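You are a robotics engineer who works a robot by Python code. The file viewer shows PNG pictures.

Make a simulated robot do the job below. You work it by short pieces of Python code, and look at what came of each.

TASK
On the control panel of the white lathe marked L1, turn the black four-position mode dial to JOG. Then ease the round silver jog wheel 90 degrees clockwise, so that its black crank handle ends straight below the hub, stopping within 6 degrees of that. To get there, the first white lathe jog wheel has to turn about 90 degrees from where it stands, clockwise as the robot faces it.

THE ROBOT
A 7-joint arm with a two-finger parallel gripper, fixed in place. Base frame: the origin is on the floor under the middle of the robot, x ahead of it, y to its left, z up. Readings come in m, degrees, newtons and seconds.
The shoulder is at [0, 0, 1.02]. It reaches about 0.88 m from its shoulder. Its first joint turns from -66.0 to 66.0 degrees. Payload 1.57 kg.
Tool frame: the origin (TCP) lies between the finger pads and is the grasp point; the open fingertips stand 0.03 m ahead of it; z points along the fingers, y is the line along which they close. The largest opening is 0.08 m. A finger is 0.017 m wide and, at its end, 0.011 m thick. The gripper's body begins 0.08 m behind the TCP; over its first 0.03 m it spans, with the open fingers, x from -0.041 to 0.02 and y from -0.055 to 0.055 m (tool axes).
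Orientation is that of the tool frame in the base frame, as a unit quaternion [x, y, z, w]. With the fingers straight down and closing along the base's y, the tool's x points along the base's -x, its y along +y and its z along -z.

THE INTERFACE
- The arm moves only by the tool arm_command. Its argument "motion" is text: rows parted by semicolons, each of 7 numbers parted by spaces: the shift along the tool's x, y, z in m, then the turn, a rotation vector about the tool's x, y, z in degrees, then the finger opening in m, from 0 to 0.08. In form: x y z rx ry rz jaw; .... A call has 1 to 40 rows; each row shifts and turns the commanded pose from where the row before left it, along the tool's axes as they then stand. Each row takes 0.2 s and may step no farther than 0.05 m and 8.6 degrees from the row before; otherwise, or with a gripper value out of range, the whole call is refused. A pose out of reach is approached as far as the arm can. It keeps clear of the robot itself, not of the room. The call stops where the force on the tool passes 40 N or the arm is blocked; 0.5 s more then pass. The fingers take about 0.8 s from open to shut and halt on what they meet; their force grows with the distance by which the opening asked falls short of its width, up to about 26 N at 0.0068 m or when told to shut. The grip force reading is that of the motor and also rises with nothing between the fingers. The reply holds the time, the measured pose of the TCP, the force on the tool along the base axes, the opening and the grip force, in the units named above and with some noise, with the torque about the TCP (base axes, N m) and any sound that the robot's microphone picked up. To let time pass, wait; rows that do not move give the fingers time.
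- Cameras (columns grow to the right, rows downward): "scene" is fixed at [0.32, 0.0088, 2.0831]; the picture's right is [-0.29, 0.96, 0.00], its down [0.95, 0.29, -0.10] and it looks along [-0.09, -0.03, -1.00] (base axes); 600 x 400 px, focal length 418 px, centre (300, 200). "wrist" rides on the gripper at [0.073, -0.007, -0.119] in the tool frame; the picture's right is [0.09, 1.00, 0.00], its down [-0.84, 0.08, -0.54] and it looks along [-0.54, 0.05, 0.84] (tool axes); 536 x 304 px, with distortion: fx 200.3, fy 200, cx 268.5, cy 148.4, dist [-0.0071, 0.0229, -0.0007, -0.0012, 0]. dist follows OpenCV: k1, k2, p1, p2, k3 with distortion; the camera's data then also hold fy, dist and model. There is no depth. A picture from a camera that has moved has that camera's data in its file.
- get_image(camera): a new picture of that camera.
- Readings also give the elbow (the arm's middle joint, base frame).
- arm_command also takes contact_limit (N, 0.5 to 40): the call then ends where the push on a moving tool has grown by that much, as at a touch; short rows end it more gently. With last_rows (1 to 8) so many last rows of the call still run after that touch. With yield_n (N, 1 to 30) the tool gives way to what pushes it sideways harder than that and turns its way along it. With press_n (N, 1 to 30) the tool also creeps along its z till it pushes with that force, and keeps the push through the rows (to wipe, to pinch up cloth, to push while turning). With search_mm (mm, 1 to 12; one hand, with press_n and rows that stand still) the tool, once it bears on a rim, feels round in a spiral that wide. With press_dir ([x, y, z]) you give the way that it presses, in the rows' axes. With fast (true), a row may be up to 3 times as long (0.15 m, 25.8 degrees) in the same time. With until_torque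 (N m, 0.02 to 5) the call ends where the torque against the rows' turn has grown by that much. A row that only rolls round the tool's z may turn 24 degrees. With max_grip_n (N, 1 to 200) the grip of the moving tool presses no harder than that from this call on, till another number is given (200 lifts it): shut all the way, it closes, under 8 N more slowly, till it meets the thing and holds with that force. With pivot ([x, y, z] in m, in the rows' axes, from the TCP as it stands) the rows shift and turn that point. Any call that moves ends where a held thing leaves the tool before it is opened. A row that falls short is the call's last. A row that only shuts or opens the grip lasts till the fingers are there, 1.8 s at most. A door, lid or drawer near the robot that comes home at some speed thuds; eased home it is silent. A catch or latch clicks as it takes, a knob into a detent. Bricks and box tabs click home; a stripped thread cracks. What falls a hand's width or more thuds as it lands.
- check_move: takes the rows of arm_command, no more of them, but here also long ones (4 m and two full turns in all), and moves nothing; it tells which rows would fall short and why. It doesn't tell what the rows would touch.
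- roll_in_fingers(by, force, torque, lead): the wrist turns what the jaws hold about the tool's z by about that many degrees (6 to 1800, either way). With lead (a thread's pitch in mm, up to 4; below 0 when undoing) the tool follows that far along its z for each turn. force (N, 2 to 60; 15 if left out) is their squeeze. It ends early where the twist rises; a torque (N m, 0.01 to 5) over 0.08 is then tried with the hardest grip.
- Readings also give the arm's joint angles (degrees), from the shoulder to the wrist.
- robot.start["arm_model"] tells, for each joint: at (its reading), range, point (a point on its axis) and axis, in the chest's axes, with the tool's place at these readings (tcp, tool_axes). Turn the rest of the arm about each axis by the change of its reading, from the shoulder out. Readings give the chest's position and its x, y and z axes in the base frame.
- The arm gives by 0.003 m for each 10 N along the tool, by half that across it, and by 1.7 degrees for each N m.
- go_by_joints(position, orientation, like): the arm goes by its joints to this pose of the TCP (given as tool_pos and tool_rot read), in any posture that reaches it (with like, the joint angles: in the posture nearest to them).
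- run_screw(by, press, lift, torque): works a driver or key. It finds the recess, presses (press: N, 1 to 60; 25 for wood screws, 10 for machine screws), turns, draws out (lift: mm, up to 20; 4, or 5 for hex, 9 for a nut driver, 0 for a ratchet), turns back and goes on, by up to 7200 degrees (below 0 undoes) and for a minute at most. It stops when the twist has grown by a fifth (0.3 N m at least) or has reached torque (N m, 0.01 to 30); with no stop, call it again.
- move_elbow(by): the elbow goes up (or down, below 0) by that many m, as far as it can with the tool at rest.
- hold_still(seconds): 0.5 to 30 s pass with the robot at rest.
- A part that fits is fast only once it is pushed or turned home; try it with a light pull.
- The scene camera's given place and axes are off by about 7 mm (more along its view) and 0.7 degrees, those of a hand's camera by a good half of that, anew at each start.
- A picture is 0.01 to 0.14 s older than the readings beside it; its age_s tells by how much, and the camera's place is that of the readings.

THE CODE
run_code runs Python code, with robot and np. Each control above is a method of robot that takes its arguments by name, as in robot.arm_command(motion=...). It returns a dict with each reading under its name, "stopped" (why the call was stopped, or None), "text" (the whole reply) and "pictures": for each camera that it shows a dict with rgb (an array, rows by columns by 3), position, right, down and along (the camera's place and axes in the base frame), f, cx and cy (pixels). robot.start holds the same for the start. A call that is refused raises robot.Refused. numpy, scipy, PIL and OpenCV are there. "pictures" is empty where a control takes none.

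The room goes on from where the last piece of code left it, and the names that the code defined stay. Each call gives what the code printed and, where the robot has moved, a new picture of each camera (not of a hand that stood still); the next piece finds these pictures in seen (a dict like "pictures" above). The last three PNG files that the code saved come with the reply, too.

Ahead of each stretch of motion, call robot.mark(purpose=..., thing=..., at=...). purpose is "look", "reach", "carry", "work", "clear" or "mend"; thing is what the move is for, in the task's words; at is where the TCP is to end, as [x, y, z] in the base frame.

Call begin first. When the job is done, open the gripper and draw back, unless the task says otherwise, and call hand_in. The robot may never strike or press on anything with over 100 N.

Request:
begin()

```text
The code runs in /workdir/runs/start0.
time_s: 0.0
tool_pos: [0.2636, -0.0182, 1.2405]
tool_rot: [0.0, 1.0, 0.0, 0.0]
contact_force: [0.2, 1.2, 0.0]
moment: [0.03, -0.02, 0.03]
finger_gap: 0.0799
grasp_force: 0.0
joint angles: [3.8, -7.0, -0.5, 89.1, 0.0, 98.5, -3.8]
elbow: [-0.0184, 0.0021, 1.3881]
chest position: [-0.0, -0.0003, 1.0194]
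chest axes: [[1.0, 0.0, 0.0], [0.0, 1.0, 0.0], [0.0, 0.0, 1.0]]
at 0 s; pictures: scene, wrist
```

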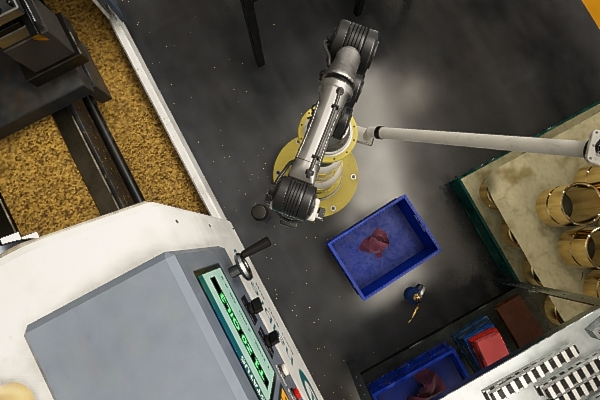

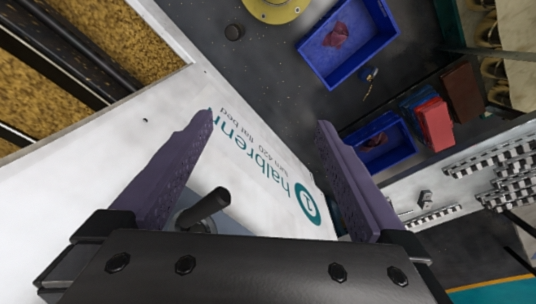

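```python
import numpy as np, cv2
from PIL import Image
s=robot.start
print(s.keys())
for k,v in s.items():
    if k!='pictures': print(k,v)
for c,p in s['pictures'].items():
    print(c,{k:(v if k!='rgb' else v.shape) for k,v in p.items()})
im=s['pictures']['scene']['rgb']
Image.fromarray(im).resize((1800,1200),Image.LANCZOS).save('scene.png')
Image.fromarray(im[200:400,170:370]).resize((1200,1200),Image.LANCZOS).save('scene_crop.png')
Image.fromarray(s['pictures']['wrist']['rgb']).resize((1608,912),Image.LANCZOS).save('wrist.png')
```

```text
dict_keys(['stopped', 'text', 'time_s', 'tool_pos', 'tool_rot', 'contact_force', 'moment', 'finger_gap', 'grasp_force', 'joint angles', 'elbow', 'chest position', 'chest axes', 'pictures', 'arm_model'])
stopped None
text time_s: 0.0
tool_pos: [0.2636, -0.0182, 1.2405]
tool_rot: [0.0, 1.0, 0.0, 0.0]
contact_force: [0.2, 1.2, 0.0]
moment: [0.03, -0.02, 0.03]
finger_gap: 0.0799
grasp_force: 0.0
joint angles: [3.8, -7.0, -0.5, 89.1, 0.0, 98.5, -3.8]
elbow: [-0.0184, 0.0021, 1.3881]
chest position: [-0.0, -0.0003, 1.0194]
chest axes: [[1.0, 0.0, 0.0], [0.0, 1.0, 0.0], [0.0, 0.0, 1.0]]
time_s 0.0
tool_pos [0.2636, -0.0182, 1.2405]
tool_rot [0.0, 1.0, 0.0, 0.0]
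contact_force [0.2, 1.2, 0.0]
moment [0.03, -0.02, 0.03]
finger_gap 0.0799
grasp_force 0.0
joint angles [3.8, -7.0, -0.5, 89.1, 0.0, 98.5, -3.8]
elbow [-0.0184, 0.0021, 1.3881]
chest position [-0.0, -0.0003, 1.0194]
chest axes [[1.0, 0.0, 0.0], [0.0, 1.0, 0.0], [0.0, 0.0, 1.0]]
arm_model {'at': [3.82, -7.05, -0.48, 89.07, 0.0, 98.45, -3.82], 'range': [[-64.0, 64.0], [-84.0, 118.0], [-26.0, 95.0], [2.0, 147.0], [-164.0, 164.0], [-115.0, 115.0], [-172.0, 172.0]], 'point': [[0.0, 0.0, -0.118], [0.0, 0.0, 0.0], [-0.0226, 0.0015, 0.1834], [-0.0184, 0.0012, 0.3704], [0.0691, -0.0046, 0.4124], [0.264, -0.0176, 0.4414], [0.264, -0.0176, 0.3754]], 'axis': [[0.0, 0.0, -1.0], [0.0666, 0.9978, 0.0], [0.0666, 0.9978, 0.0], [0.0666, 0.9978, 0.0], [0.9869, -0.0659, 0.147], [0.0666, 0.9978, -0.0001], [0.0, -0.0001, -1.0]], 'slides': [False, False, False, False, False, False, False], 'tcp': [0.264, -0.0176, 0.2204], 'tool_axes': [[-1.0, 0.0, 0.0], [0.0, 1.0, -0.0001], [0.0, -0.0001, -1.0]]}
scene {'position': array([0.32  , 0.0088, 2.0831]), 'right': array([-0.288 ,  0.9576,  0.    ]), 'down': array([ 0.9533,  0.2866, -0.0952]), 'along': array([-0.0912, -0.0274, -0.9955]), 'f': 418.0, 'cx': 300.0, 'cy': 200.0, 'age_s': 0.037, 'rgb': (400, 600, 3)}
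wrist {'position': array([ 0.1906, -0.0255,  1.3597]), 'right': array([-0.091 ,  0.9958,  0.001 ]), 'down': array([0.8365, 0.0759, 0.5428]), 'along': array([ 0.5404,  0.0503, -0.8399]), 'f': 200.3, 'cx': 268.5, 'cy': 148.4, 'fy': 200.0, 'dist': array([-0.0071,  0.0229, -0.0007, -0.0012,  0.    ]), 'model': 'radial', 'age_s': 0.026, 'rgb': (304, 536, 3)}
at 0 s; pictures: scene.png, scene_crop.png, wrist.png
```

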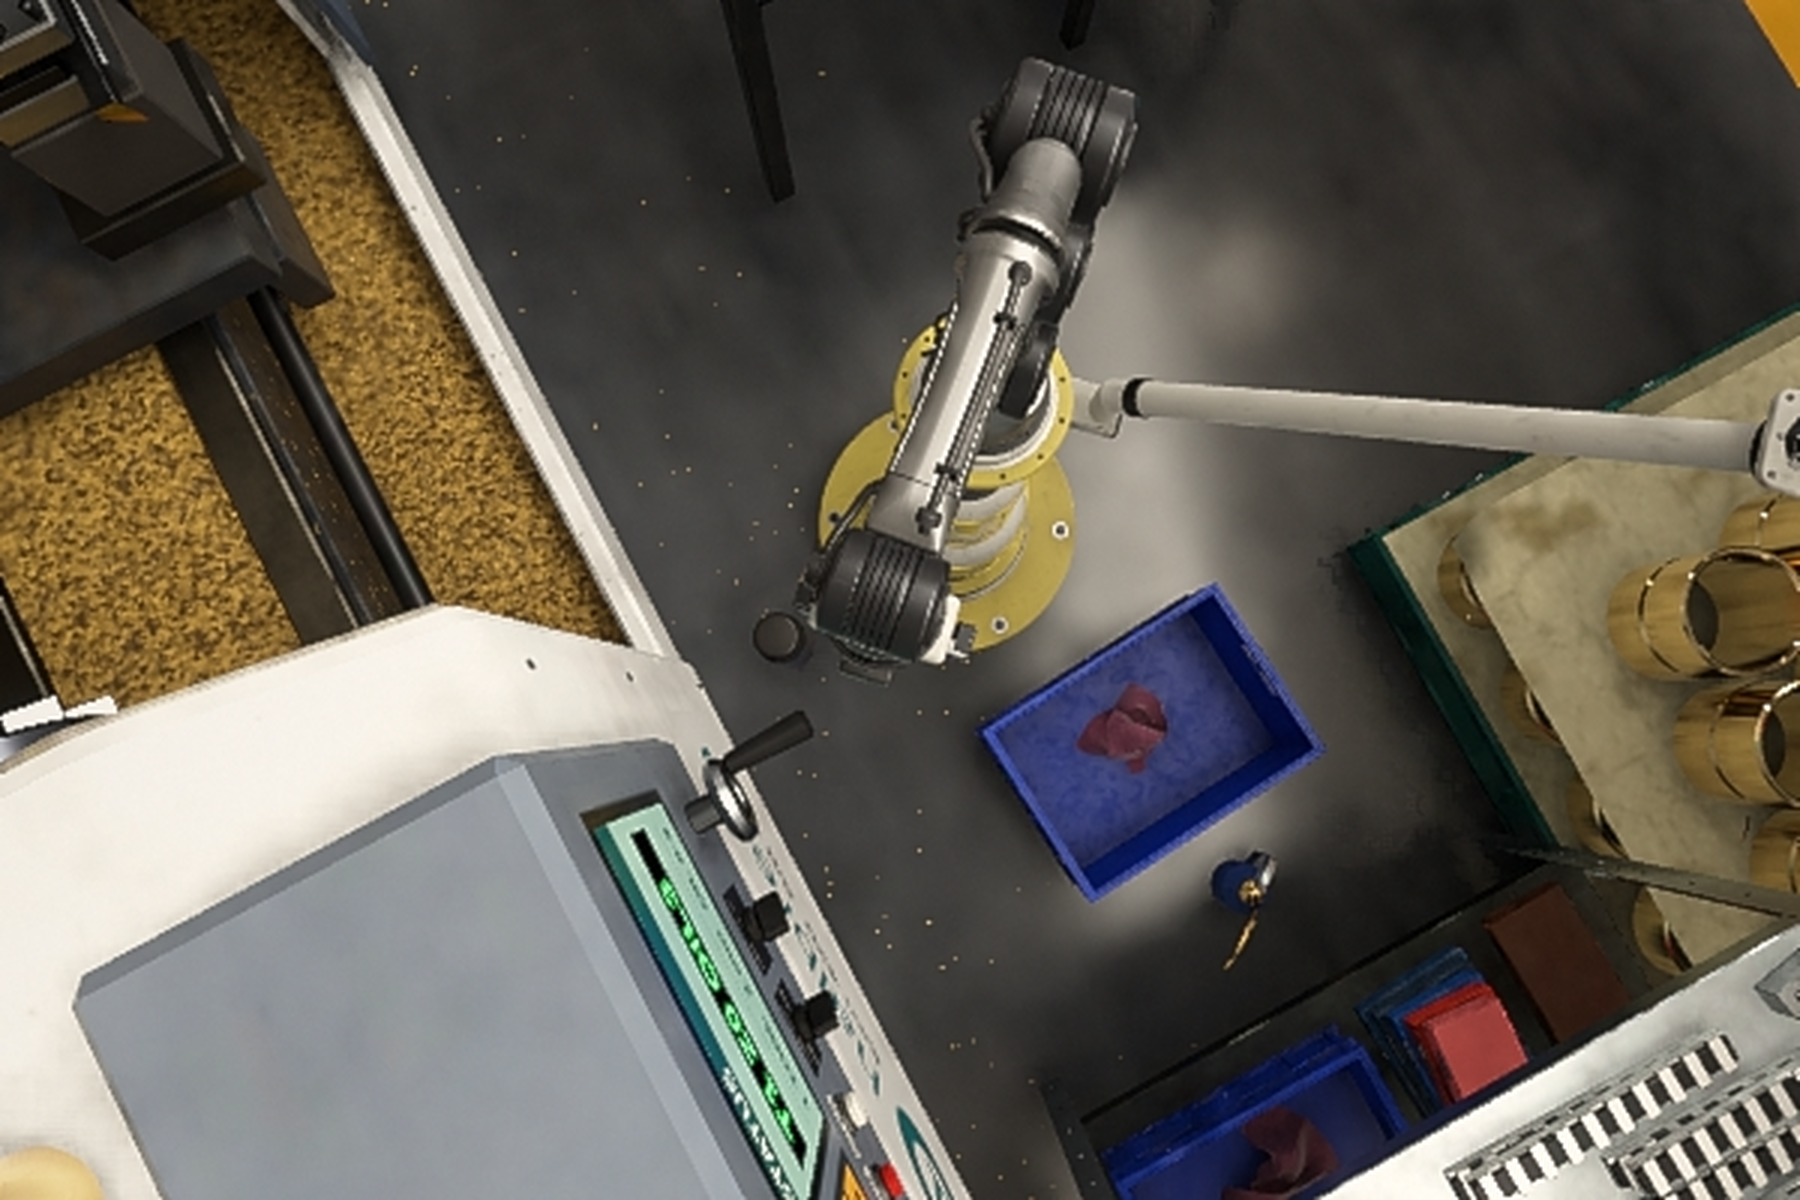

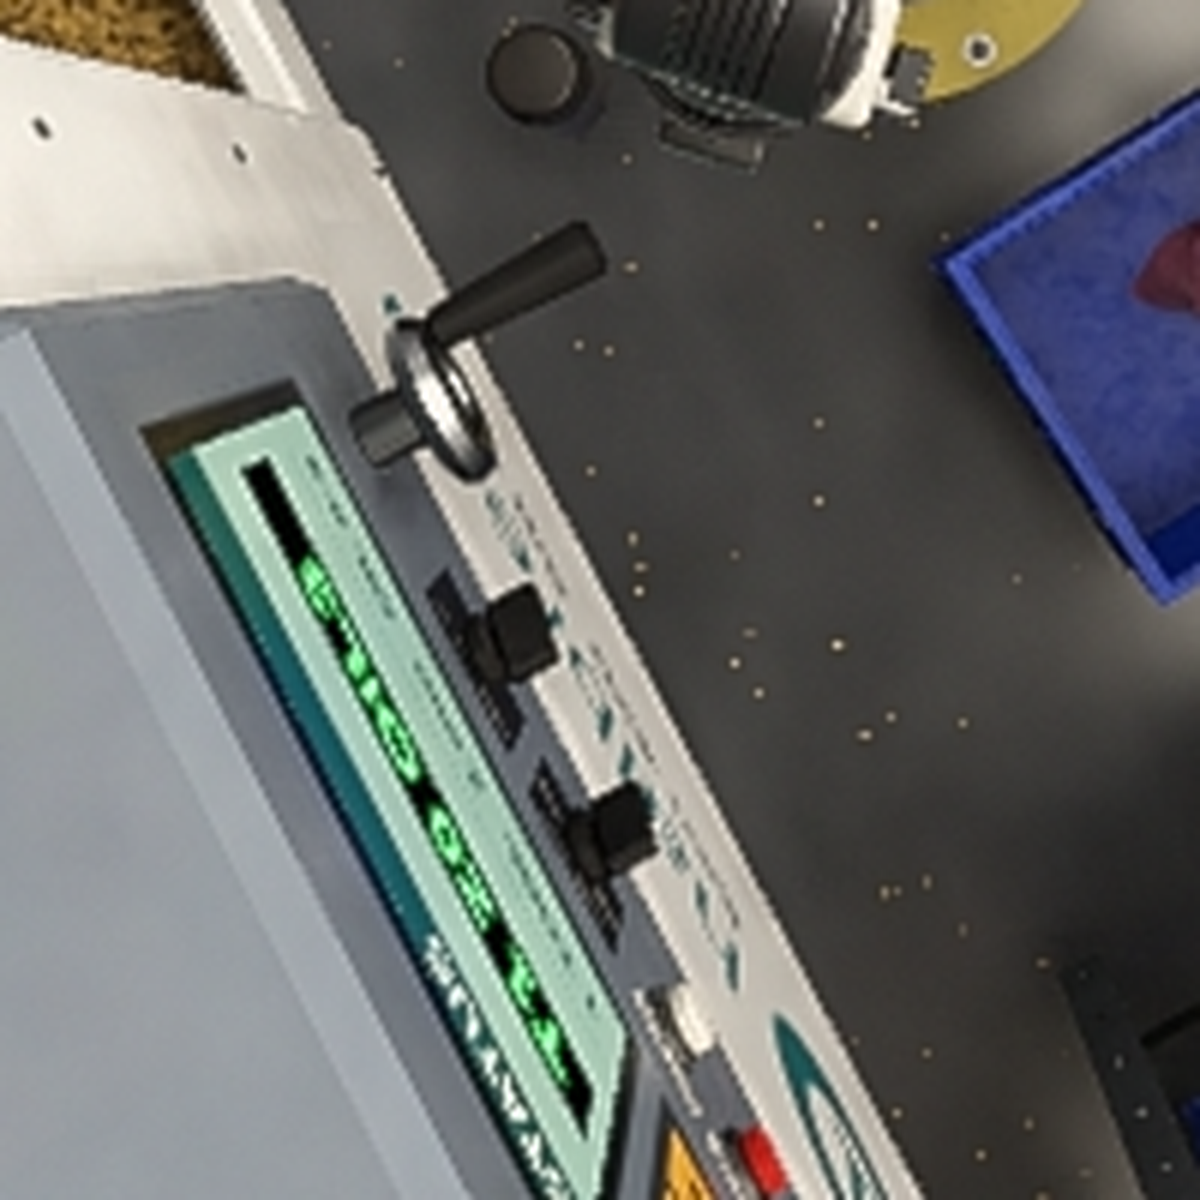

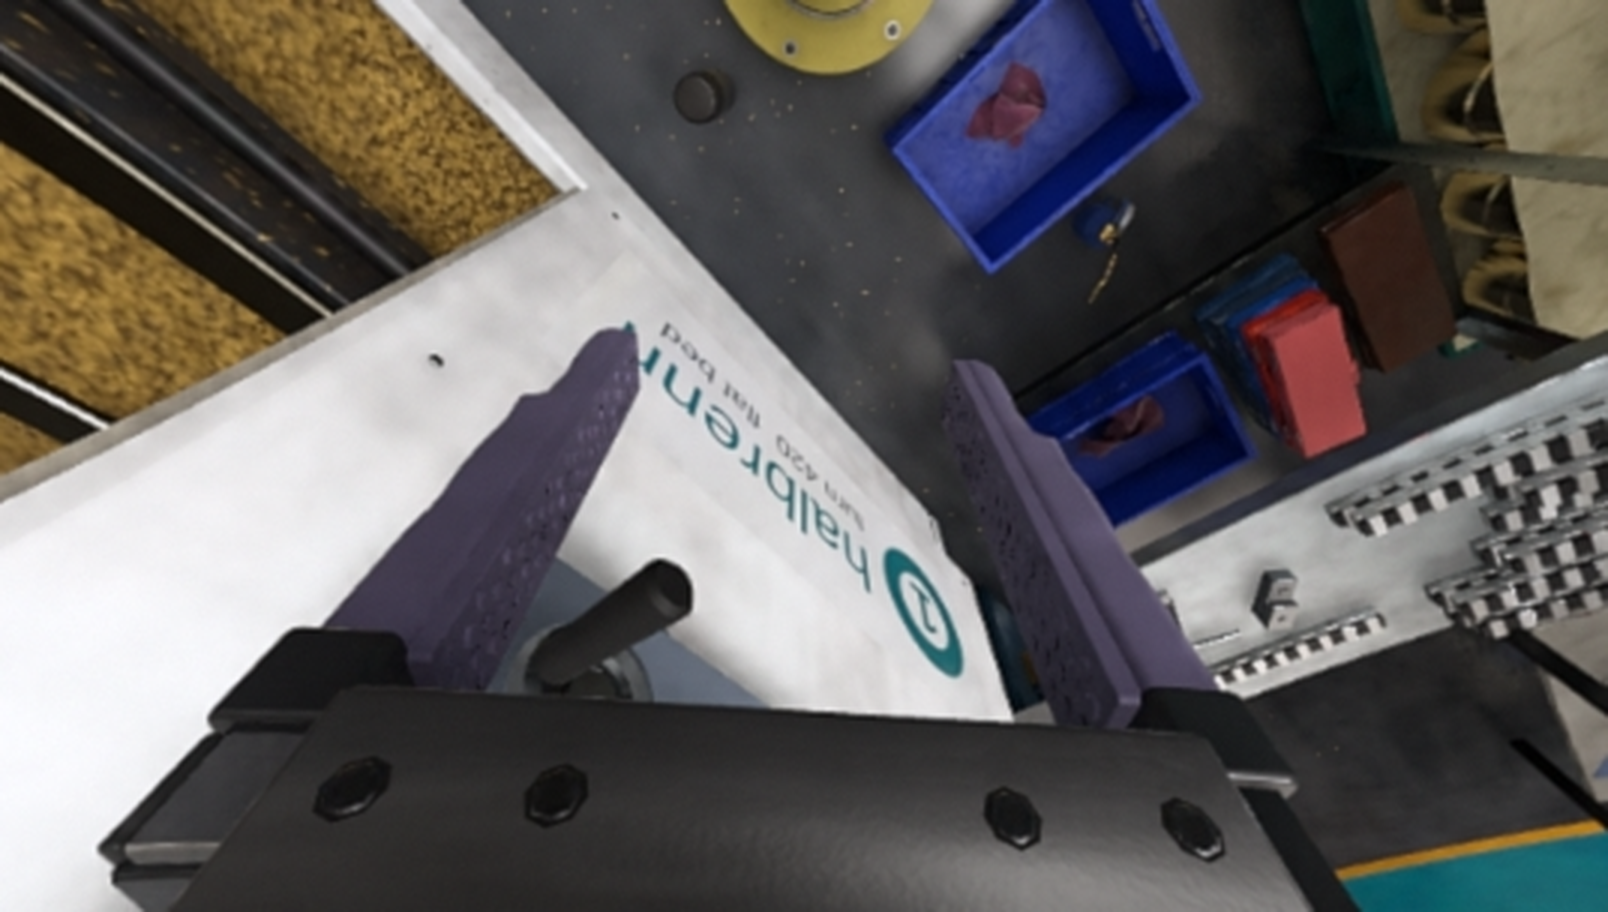

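```python
from scipy.spatial.transform import Rotation as Rot
from scipy.optimize import least_squares
np.set_printoptions(precision=4,suppress=True,linewidth=150)
def Kd(p):
    K=np.array([[p['f'],0,p['cx']],[0,p.get('fy',p['f']),p['cy']],[0,0,1.]])
    return K,np.array(p.get('dist',np.zeros(5)),float)
def camR(p):
    R=np.array([p['right'],p['down'],p['along']],float).T
    u,_,vt=np.linalg.svd(R); return u@vt
def ray(p,uv):
    K,d=Kd(p)
    x=cv2.undistortPoints(np.array([[uv]],float),K,d)[0,0]
    v=camR(p)@np.array([x[0],x[1],1]); return np.array(p['position'],float),v/np.linalg.norm(v)
def proj(p,X):
    K,d=Kd(p); X=np.atleast_2d(X)
    Xc=(X-p['position'])@camR(p)
    return cv2.projectPoints(Xc.astype(float),np.zeros(3),np.zeros(3),K,d)[0][:,0]
def tri(obs):
    A=np.zeros((3,3));b=np.zeros(3)
    for p,uv in obs:
        o,v=ray(p,uv);M=np.eye(3)-np.outer(v,v);A+=M;b+=M@o
    X=np.linalg.solve(A,b)
    return X,[proj(p,X)[0]-np.array(uv) for p,uv in obs]
def onplane(p,uv,P0,n):
    o,v=ray(p,uv);return o+v*(np.dot(np.array(P0)-o,n)/np.dot(v,n))
S0=s['pictures']['scene'];W0=s['pictures']['wrist']
def sc(x,y): return ((x+.5)/6-.5+170,(y+.5)/6-.5+200)
def t3(x,y): return ((x+.5)/3-.5,(y+.5)/3-.5)
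tip,e=tri([(S0,sc(590,247)),(W0,t3(668,588))]);print(tip,e)
base,e=tri([(S0,sc(437,330)),(W0,t3(545,668))]);print(base,e)
print('screw',tri([(S0,t3(531,663)),(W0,t3(436,359))]))
print('screw',tri([(S0,t3(630,677)),(W0,t3(615,215))]))
print('logo',tri([(S0,t3(903,1110)),(W0,t3(888,548))]))
print('bin',tri([(S0,t3(1092,900)),(W0,t3(990,273))]))
for nm,uv in dict(hub=sc(365,437),wheel=sc(440,400),k1=sc(520,630),k1b=sc(480,655),k2=sc(620,830),k2b=sc(580,850),white=sc(690,1020),red=sc(760,1160)).items():
    print(nm,onplane(S0,uv,[0,0,base[2]],[0,0,1]))
a=onplane(S0,t3(497,762),[0,0,1.4],[0,0,1]);b=onplane(S0,t3(720,1198),[0,0,1.4],[0,0,1]);print(a,b,np.degrees(np.arctan2(*(b-a)[[1,0]])))
a=onplane(S0,t3(660,803),[0,0,1.3],[0,0,1]);b=onplane(S0,t3(823,1120),[0,0,1.3],[0,0,1]);print(a,b,np.degrees(np.arctan2(*(b-a)[[1,0]])))
a=onplane(S0,t3(372,70),[0,0,.8],[0,0,1]);b=onplane(S0,t3(675,650),[0,0,.8],[0,0,1]);print(a,b,np.degrees(np.arctan2(*(b-a)[[1,0]])))
```

```text
[ 0.3403 -0.0556  1.2195] [array([-0.7384, -0.3471]), array([1.7263, 0.1968])]
[ 0.3813 -0.0982  1.2229] [array([-1.2461, -0.8668]), array([3.0281, 0.495 ])]
screw (array([ 0.3811, -0.2966,  0.9673]), [array([6.9393, 8.1967]), array([-14.7743,  -6.6049])])
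screw (array([ 0.3745, -0.2905,  0.5432]), [array([8.0631, 5.3517]), array([-9.3856, -3.2663])])
logo (array([0.6836, 0.1203, 0.8098]), [array([0.0423, 0.0004]), array([-0.0337,  0.0048])])
bin (array([0.4854, 0.3396, 0.2717]), [array([-0.4226,  0.1757]), array([ 0.3336, -0.1918])])
hub [ 0.4236 -0.1078  1.2229]
wheel [ 0.4045 -0.0872  1.2229]
k1 [ 0.4698 -0.0384  1.2229]
k1b [ 0.4815 -0.0488  1.2229]
k2 [0.5227 0.0131 1.2229]
k2b [0.5328 0.0022 1.2229]
white [0.5747 0.0534 1.2229]
red [0.6108 0.0885 1.2229]
[ 0.404 -0.194  1.4  ] [ 0.5853 -0.0103  1.4   ] 45.373365851814135
[ 0.4112 -0.1192  1.3   ] [0.5631 0.0328 1.3   ] 45.01793632476816
[-0.1816 -0.7338  0.8   ] [ 0.3174 -0.2336  0.8   ] 45.066773135592015
at 0 s; pictures: none, as the robot has not moved
```

```python
am=s['arm_model'];CH=np.array(s['chest position'])
AT=np.array(am['at']);PT=np.array(am['point']);AX=np.array(am['axis']);AX/=np.linalg.norm(AX,axis=1)[:,None];RG=np.array(am['range'])
def fk(q,all=False):
    R=np.eye(3);t=np.zeros(3);pts=[]
    for i in range(7):
        pts.append(R@PT[i]+t+CH)
        Ri=Rot.from_rotvec(AX[i]*np.radians(q[i]-AT[i])).as_matrix()
        t=t+R@(PT[i]-Ri@PT[i]);R=R@Ri
    p=R@np.array(am['tcp'])+t+CH;Rt=R@np.array(am['tool_axes']).T
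    return (p,Rt,np.array(pts)) if all else (p,Rt)
def ik(p,R,q0,w=1e-4):
    q0=np.clip(np.array(q0,float),RG[:,0]+.1,RG[:,1]-.1)
    def r(q):
        pp,RR=fk(q)
        return np.r_[(pp-p)*10,Rot.from_matrix(RR@R.T).as_rotvec()*2,(q-q0)*w]
    o=least_squares(r,q0,bounds=(RG[:,0],RG[:,1]))
    return o.x,np.linalg.norm(o.fun[:6])
F=np.array([1,-1,0])/2**.5;U=np.array([1,1,0])/2**.5;Z=np.array([0,0,1.])
def P(f,u,z): return F*f+U*u+Z*z
def fuz(X): X=np.array(X);return np.array([X@F,X@U,X@Z])
def ori(roll,pitch=0,yaw=0):
    # roll 0: tool x (camera) up ; positive roll = clockwise facing panel ; pitch>0 fingers down
    R=np.array([Z,np.cross(F,Z),F]).T
    R=Rot.from_rotvec(Z*np.radians(yaw)).as_matrix()@Rot.from_rotvec(U*np.radians(pitch)).as_matrix()@R
    return R@Rot.from_rotvec([0,0,np.radians(roll)]).as_matrix()
q0=np.array(s['joint angles']);R0=Rot.from_quat(s['tool_rot']).as_matrix();p0=np.array(s['tool_pos'])
print(fk(q0),fuz(p0),fuz(tip),fuz(base))
for nm,pos in dict(look=P(.23,.34,1.22),k1=P(.34,.305,1.22),k2=P(.34,.378,1.22),prewheel=P(.24,.2,1.22),handle=P(.30,.2,1.22),handle2=P(.30,.223,1.195),rim=P(.33,.223,1.22)).items():
    for roll in (0,90,180,-90):
        best=None
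        for qi in (q0,[-20,-40,20,120,-80,70,0],[-20,-40,20,120,80,70,0],[-20,-40,20,120,80,-70,0],[-20,-40,20,120,-80,-70,0]):
            q,e=ik(pos,ori(roll),qi)
            c=e*1e5+np.linalg.norm(q-q0)
            if best is None or c<best[0]: best=(c,q,e)
        print(nm,roll,best[1].round(0),round(best[2],4),'rot from start',np.degrees(Rot.from_matrix(R0.T@ori(roll)).magnitude()).round())
```

```text
(array([ 0.2639, -0.0178,  1.2395]), array([[-1.    ,  0.    , -0.0019],
       [-0.    ,  1.    ,  0.    ],
       [ 0.0019,  0.    , -1.    ]])) [0.1993 0.1735 1.2405] [0.2799 0.2013 1.2195] [0.3391 0.2002 1.2229]
look 0 [-44.   4.  12. 111. -91.  89. -53.] 0.0 rot from start 149.0
look 90 [-44.  -7.  32.  99. -91.  89.  34.] 0.0 rot from start 98.0
look 180 [-44. -15.  47.  88. -91.  89. 120.] 0.0001 rot from start 98.0
look -90 [ -44.    2.   16.  109.  -91.   89. -143.] 0.0001 rot from start 149.0
k1 0 [ -24.   -4.   23.  107. -103.   73.  -52.] 0.0 rot from start 149.0
k1 90 [ -24.  -10.   34.  100. -102.   72.   36.] 0.0 rot from start 98.0
k1 180 [ -24.  -19.   50.   88. -101.   72.  121.] 0.0001 rot from start 98.0
k1 -90 [ -24.   -0.   16.  111. -103.   73. -141.] 0.0001 rot from start 149.0
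k2 0 [ -28.   12.   12.  100. -100.   76.  -55.] 0.0 rot from start 149.0
k2 90 [-28.   3.  29.  89. -99.  75.  32.] 0.0 rot from start 98.0
k2 180 [-28.  -4.  42.  79. -98.  75. 119.] 0.0001 rot from start 98.0
k2 -90 [ -28.   11.   14.   98. -100.   76. -145.] 0.0001 rot from start 149.0
prewheel 0 [-40. -24.  23. 128. -93.  86. -52.] 0.0 rot from start 149.0
prewheel 90 [-40. -32.  36. 120. -93.  86.  34.] 0.0 rot from start 98.0
prewheel 180 [-40. -46.  56. 107. -92.  85. 117.] 0.0001 rot from start 98.0
prewheel -90 [ -40.  -19.   15.  132.  -93.   86. -141.] 0.0001 rot from start 149.0
handle 0 [ -24.  -22.   24.  125. -103.   73.  -50.] 0.0 rot from start 149.0
handle 90 [ -24.  -30.   38.  117. -102.   72.   36.] 0.0 rot from start 98.0
handle 180 [ -24.  -45.   58.  103. -100.   71.  118.] 0.0001 rot from start 98.0
handle -90 [ -24.  -17.   16.  130. -104.   74. -139.] 0.0001 rot from start 149.0
handle2 0 [ -26.  -17.   27.  123. -104.   76.  -45.] 0.0 rot from start 149.0
handle2 90 [ -26.  -26.   41.  114. -103.   75.   41.] 0.0 rot from start 98.0
handle2 180 [ -26.  -41.   62.  100. -100.   73.  123.] 0.0001 rot from start 98.0
handle2 -90 [ -26.  -12.   18.  129. -104.   76. -133.] 0.0001 rot from start 149.0
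rim 0 [ -19.  -17.   25.  120. -107.   70.  -49.] 0.0 rot from start 149.0
rim 90 [ -19.  -25.   38.  111. -105.   69.   37.] 0.0 rot from start 98.0
rim 180 [ -19.  -38.   58.   97. -103.   67.  120.] 0.0001 rot from start 98.0
rim -90 [ -19.  -12.   17.  125. -107.   70. -138.] 0.0001 rot from start 149.0
at 0 s; pictures: none, as the robot has not moved
```

```python
from scipy.spatial.transform import Slerp
cmd={'p':p0.copy(),'R':R0.copy(),'g':0.08}
def rows_from(poses,start=None):
    p,R=(cmd['p'],cmd['R']) if start is None else start
    out=[]
    for pp,RR,g in poses:
        d=R.T@(pp-p);rv=np.degrees(Rot.from_matrix(R.T@RR).as_rotvec())
        out.append(' '.join('%.5f'%v for v in d)+' '+' '.join('%.4f'%v for v in rv)+' %.4f'%g)
        p,R=pp,RR
    return '; '.join(out)
def ease(n,a=.25):
    t=(np.arange(n)+.5)/n
    v=np.minimum(1,np.minimum(t,1-t)/a);v=np.sin(v*np.pi/2)
    return np.cumsum(v)/v.sum()
def line(p1,R1,g1,n,start=None):
    p,R,g=(cmd['p'],cmd['R'],cmd['g']) if start is None else start
    rv=Rot.from_matrix(R.T@R1).as_rotvec()
    return [(p+(p1-p)*t,R@Rot.from_rotvec(rv*t).as_matrix(),g+(g1-g)*t) for t in ease(n)]
def run(poses,**kw):
    r=robot.arm_command(motion=rows_from(poses),**kw)
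    cmd['p'],cmd['R'],cmd['g']=poses[-1]
    print(r['text'])
    Rm=Rot.from_quat(r['tool_rot']).as_matrix()
    print('stopped',r['stopped'],'fuz',fuz(r['tool_pos']),'err',fuz(np.array(r['tool_pos'])-cmd['p']),np.degrees(Rot.from_matrix(cmd['R'].T@Rm).as_rotvec()))
    return r
HP=np.array([[0,.051,.03],[0,-.051,.03],[.1,0,-.11],[.1,.03,-.14],[.1,-.04,-.14],[-.041,.055,-.08],[-.041,-.055,-.08]])
path=line(P(.26,.335,1.215),ori(0),.08,23)
q=q0
for pp,RR,g in path:
    q,e=ik(pp,RR,q)
    h=np.array([fuz(pp+RR@x) for x in HP])
    print(q.round(0),round(e,4),'max f',h[h[:,0].argmax()],'elbow',fk(q,True)[2][3])
print(robot.check_move(motion=rows_from(path))['text'])
```

```text
[ 3. -7. -1. 89. -1. 99. -4.] 0.0 max f [0.2673 0.1667 1.3208] elbow [-0.0166  0.0006  1.3899]
[ 1. -6. -1. 88. -3. 99. -4.] 0.0 max f [0.2675 0.1756 1.3215] elbow [-0.0108 -0.0001  1.3901]
[ -2.  -4.  -0.  87.  -6. 100.  -5.] 0.0 max f [0.2674 0.1897 1.3221] elbow [-0.0016 -0.0004  1.3903]
[ -6.  -3.  -0.  86. -11. 101.  -6.] 0.0 max f [0.2665 0.2079 1.3221] elbow [0.0101 0.0008 1.3901]
[-10.  -1.  -0.  85. -16. 103.  -8.] 0.0 max f [0.2644 0.2285 1.3209] elbow [0.023  0.0038 1.3894]
[-14.   1.   0.  84. -21. 104. -10.] 0.0 max f [0.2631 0.1797 1.2239] elbow [0.0354 0.0087 1.3883]
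[-18.   3.   1.  84. -26. 105. -13.] 0.0 max f [0.2691 0.1923 1.227 ] elbow [0.0464 0.0147 1.3867]
[-21.   4.   1.  84. -31. 105. -16.] 0.0 max f [0.2744 0.2056 1.2297] elbow [0.0558 0.0214 1.3849]
[-24.   5.   2.  84. -36. 105. -19.] 0.0 max f [0.2792 0.2194 1.2321] elbow [0.0637 0.0283 1.3829]
[-27.   6.   3.  85. -41. 105. -22.] 0.0 max f [0.2833 0.2336 1.2339] elbow [0.07   0.0352 1.3809]
[-29.   7.   4.  86. -45. 105. -25.] 0.0 max f [0.2868 0.2482 1.2353] elbow [0.0748 0.0417 1.3789]
[-32.   8.   5.  88. -50. 104. -28.] 0.0 max f [0.2896 0.263  1.2361] elbow [0.0782 0.0476 1.3771]
[-33.   8.   6.  90. -55. 103. -31.] 0.0 max f [0.2917 0.2779 1.2363] elbow [0.0805 0.0528 1.3754]
[-35.   8.   7.  92. -59. 101. -34.] 0.0 max f [0.2932 0.2927 1.2358] elbow [0.0818 0.0571 1.374 ]
[-36.   8.   8.  94. -64. 100. -37.] 0.0 max f [0.2941 0.3075 1.2347] elbow [0.0821 0.0603 1.3729]
[-38.   7.   9.  97. -69.  98. -39.] 0.0 max f [0.2944 0.322  1.2329] elbow [0.0817 0.0625 1.372 ]
[-38.   7.  10. 100. -73.  96. -42.] 0.0 max f [0.2942 0.3361 1.2304] elbow [0.0806 0.0636 1.3715]
[-39.   6.  11. 103. -78.  93. -44.] 0.0 max f [0.2936 0.3497 1.2273] elbow [0.079  0.0635 1.3712]
[-39.   5.  12. 105. -83.  91. -47.] 0.0 max f [0.2927 0.362  1.2239] elbow [0.0771 0.0623 1.3713]
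[-39.   4.  13. 108. -88.  88. -49.] 0.0 max f [0.2917 0.3722 1.2205] elbow [0.0751 0.0605 1.3716]
[-39.   4.  13. 110. -91.  87. -50.] 0.0 max f [0.2908 0.3798 1.2176] elbow [0.0734 0.0586 1.3719]
[-39.   3.  14. 111. -93.  85. -51.] 0.0 max f [0.2902 0.3844 1.2157] elbow [0.0722 0.0571 1.3721]
[-38.   3.  14. 111. -94.  85. -52.] 0.0 max f [0.29  0.386 1.215] elbow [0.0718 0.0566 1.3722]
every row is in reach
at 0 s; pictures: scene, wrist
```

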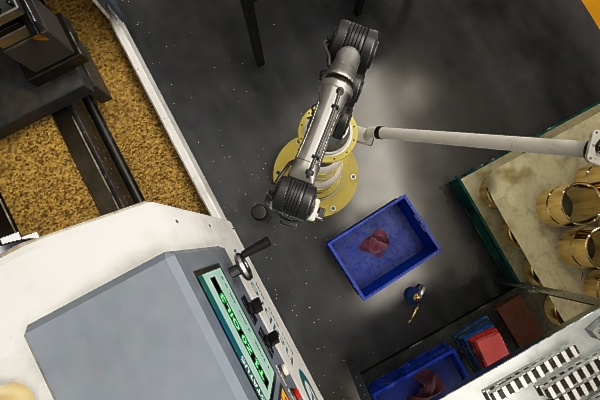

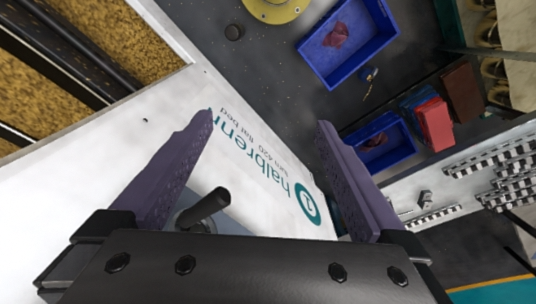

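```python
def bez(ctrl,R1,g1,n,start=None,rot_end=1.0):
    p,R,g=(cmd['p'],cmd['R'],cmd['g']) if start is None else start
    rv=Rot.from_matrix(R.T@R1).as_rotvec();out=[]
    for t in ease(n):
        c=np.array([p]+list(ctrl))
        while len(c)>1: c=c[:-1]*(1-t)+c[1:]*t
        tr=min(1,t/rot_end)
        out.append((c[0],R@Rot.from_rotvec(rv*tr).as_matrix(),g+(g1-g)*tr))
    return out
def handpts(g):
    pts=[]
    for sy in(-1,1):
        for z in np.linspace(-.08,.03,12):
            for x in(-.009,.009):
                for y in (g/2,g/2+.011+(0.03-z)*.1): pts.append([x,sy*y,z])
    for x in np.linspace(-.041,.02,4):
        for y in np.linspace(-.07,.07,7):
            for z in(-.08,-.11,-.15): pts.append([x,y,z])
    for y in(-.04,0,.03):
        for z in(-.1,-.15): pts.append([.1,y,z])
    return np.array(pts)
def segd(X,a,b):
    t=np.clip((X-a)@(b-a)/((b-a)@(b-a)),0,1);return np.linalg.norm(X-a-np.outer(t,b-a),axis=1)
look=P(.26,.335,1.215)
path=bez([P(.16,.335,1.23),look],ori(0),.08,23)
for pp,RR,g in path:
    X=pp+handpts(g)@RR.T
    print(fuz(pp),'handle clearance %.3f'%(segd(X,tip,base).min()-.01),'max f %.3f'%(X@F).max())
print(robot.check_move(motion=rows_from(path))['text'])
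```

```text
[0.1987 0.1758 1.2403] handle clearance 0.056 max f 0.277
[0.1971 0.1826 1.2399] handle clearance 0.051 max f 0.275
[0.1949 0.1929 1.2392] handle clearance 0.042 max f 0.271
[0.1925 0.2057 1.2382] handle clearance 0.034 max f 0.266
[0.1904 0.2198 1.2371] handle clearance 0.027 max f 0.259
[0.189  0.2337 1.2359] handle clearance 0.028 max f 0.251
[0.1883 0.2469 1.2347] handle clearance 0.035 max f 0.245
[0.1883 0.2591 1.2335] handle clearance 0.041 max f 0.247
[0.1892 0.2704 1.2322] handle clearance 0.052 max f 0.249
[0.1909 0.2808 1.2309] handle clearance 0.064 max f 0.251
[0.1933 0.2902 1.2295] handle clearance 0.077 max f 0.253
[0.1965 0.2988 1.2282] handle clearance 0.089 max f 0.255
[0.2005 0.3065 1.2268] handle clearance 0.099 max f 0.258
[0.2053 0.3132 1.2254] handle clearance 0.094 max f 0.261
[0.2109 0.3191 1.224 ] handle clearance 0.088 max f 0.265
[0.2173 0.324  1.2225] handle clearance 0.081 max f 0.268
[0.2244 0.328  1.221 ] handle clearance 0.074 max f 0.272
[0.2323 0.3311 1.2195] handle clearance 0.070 max f 0.276
[0.2405 0.3332 1.2181] handle clearance 0.068 max f 0.280
[0.2482 0.3344 1.2168] handle clearance 0.069 max f 0.284
[0.2544 0.3349 1.2158] handle clearance 0.071 max f 0.287
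[0.2586 0.335  1.2152] handle clearance 0.071 max f 0.289
[0.26  0.335 1.215] handle clearance 0.071 max f 0.290
every row is in reach
at 0 s; pictures: scene, wrist
```

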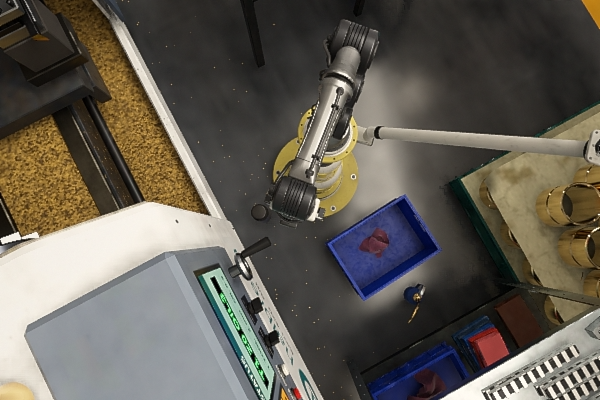

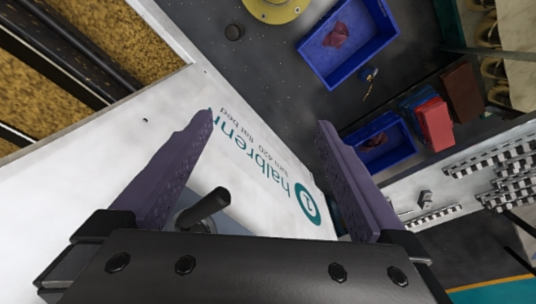

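```python
def grab(cam,n=4):
    ps=[]
    for i in range(n):
        r=robot.get_image(camera=cam);ps.append(r['pictures'][cam])
    p=dict(ps[-1]);p['rgb']=np.mean([x['rgb'].astype(float) for x in ps],0).round().astype(np.uint8)
    for k in('position','right','down','along'): p[k]=np.mean([x[k] for x in ps],0)
    return p
path=bez([P(.14,.335,1.235),look],ori(0),.08,23)
print(min(segd(pp+handpts(g)@RR.T,tip,base).min()-.01 for pp,RR,g in path))
c=robot.check_move(motion=rows_from(path))['text'];print(c)
assert 'every row is in reach' in c
robot.mark(purpose='reach',thing='black four-position mode dial',at=look.round(4).tolist())
r=run(path)
```

```text
0.032559955875633435
every row is in reach
time_s: 5.1
tool_pos: [0.4219, 0.0534, 1.2144]
tool_rot: [0.654, -0.271, 0.653, 0.269]
contact_force: [0.2, -0.4, 0.5]
moment: [-0.02, 0.02, 0.0]
finger_gap: 0.0799
grasp_force: 0.1
joint angles: [-38.3, 2.8, 14.8, 110.6, -94.1, 84.5, -51.5]
elbow: [0.072, 0.0572, 1.3707]
joints allow a turn about the tool's z of: [230.0, -120.0]
chest position: [-0.0, -0.0003, 1.0194]
chest axes: [[1.0, 0.0, 0.0], [0.0, 1.0, 0.0], [0.0, 0.0, 1.0]]
stopped None fuz [0.2606 0.3361 1.2144] err [ 0.0006  0.0011 -0.0006] [ 0.1031 -0.1369  0.1187]
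at 5 s; pictures: scene, wrist
```

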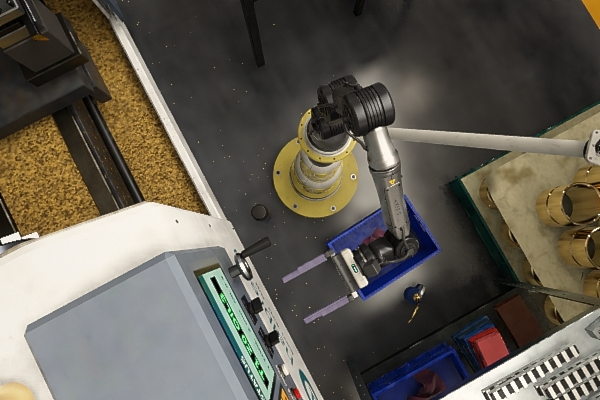

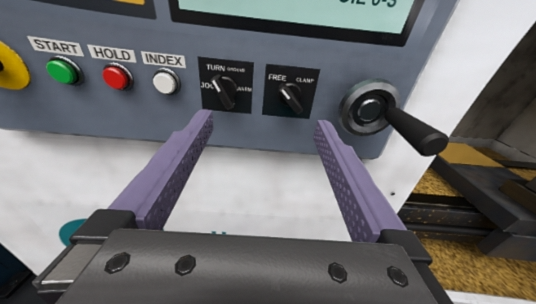

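```python
W1=grab('wrist',6);S1=grab('scene',6)
def crop(p,x0,y0,x1,y1,k,name,gamma=1.0):
    im=(255*(p['rgb'][y0:y1,x0:x1]/255.)**gamma).astype(np.uint8)
    Image.fromarray(im).resize(((x1-x0)*k,(y1-y0)*k),Image.BICUBIC).save(name)
    return lambda x,y:((x+.5)/k-.5+x0,(y+.5)/k-.5+y0)
def rect(p,f,uc,zc,w,h,res,name=None,gamma=1.0):
    nx,ny=int(round(w/res)),int(round(h/res))
    uu,zz=np.meshgrid(uc-(np.arange(nx)-nx/2)*res,zc-(np.arange(ny)-ny/2)*res)
    X=F*f+uu.reshape(-1,1)*U+zz.reshape(-1,1)*Z
    K,d=Kd(p);Xc=(X-p['position'])@camR(p);x=Xc[:,0]/Xc[:,2];y=Xc[:,1]/Xc[:,2];r2=x*x+y*y
    rad=1+d[0]*r2+d[1]*r2**2
    xd=x*rad+2*d[2]*x*y+d[3]*(r2+2*x*x);yd=y*rad+d[2]*(r2+2*y*y)+2*d[3]*x*y
    im=cv2.remap(p['rgb'],(K[0,0]*xd+K[0,2]).reshape(ny,nx).astype(np.float32),(K[1,1]*yd+K[1,2]).reshape(ny,nx).astype(np.float32),cv2.INTER_CUBIC)
    im=(255*(im/255.)**gamma).astype(np.uint8)
    if name: Image.fromarray(im).save(name)
    return im
cA=crop(W1,190,48,326,124,12,'a.png',.7)
cB=crop(W1,330,70,456,165,12,'b.png',.7)
cC=crop(S1,220,228,340,358,10,'c.png',.7)
print({k:v for k,v in W1.items() if k!='rgb'})
```

```text
{'position': array([0.3425, 0.1419, 1.2878]), 'right': array([-0.7021, -0.706 ,  0.0922]), 'down': array([-0.4412,  0.3297, -0.8347]), 'along': array([ 0.559 , -0.6267, -0.543 ]), 'f': 200.3, 'cx': 268.5, 'cy': 148.4, 'fy': 200.0, 'dist': array([-0.0071,  0.0229, -0.0007, -0.0012,  0.    ]), 'model': 'radial', 'age_s': 0.034}
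at 5 s; pictures: a.png, b.png, c.png
```

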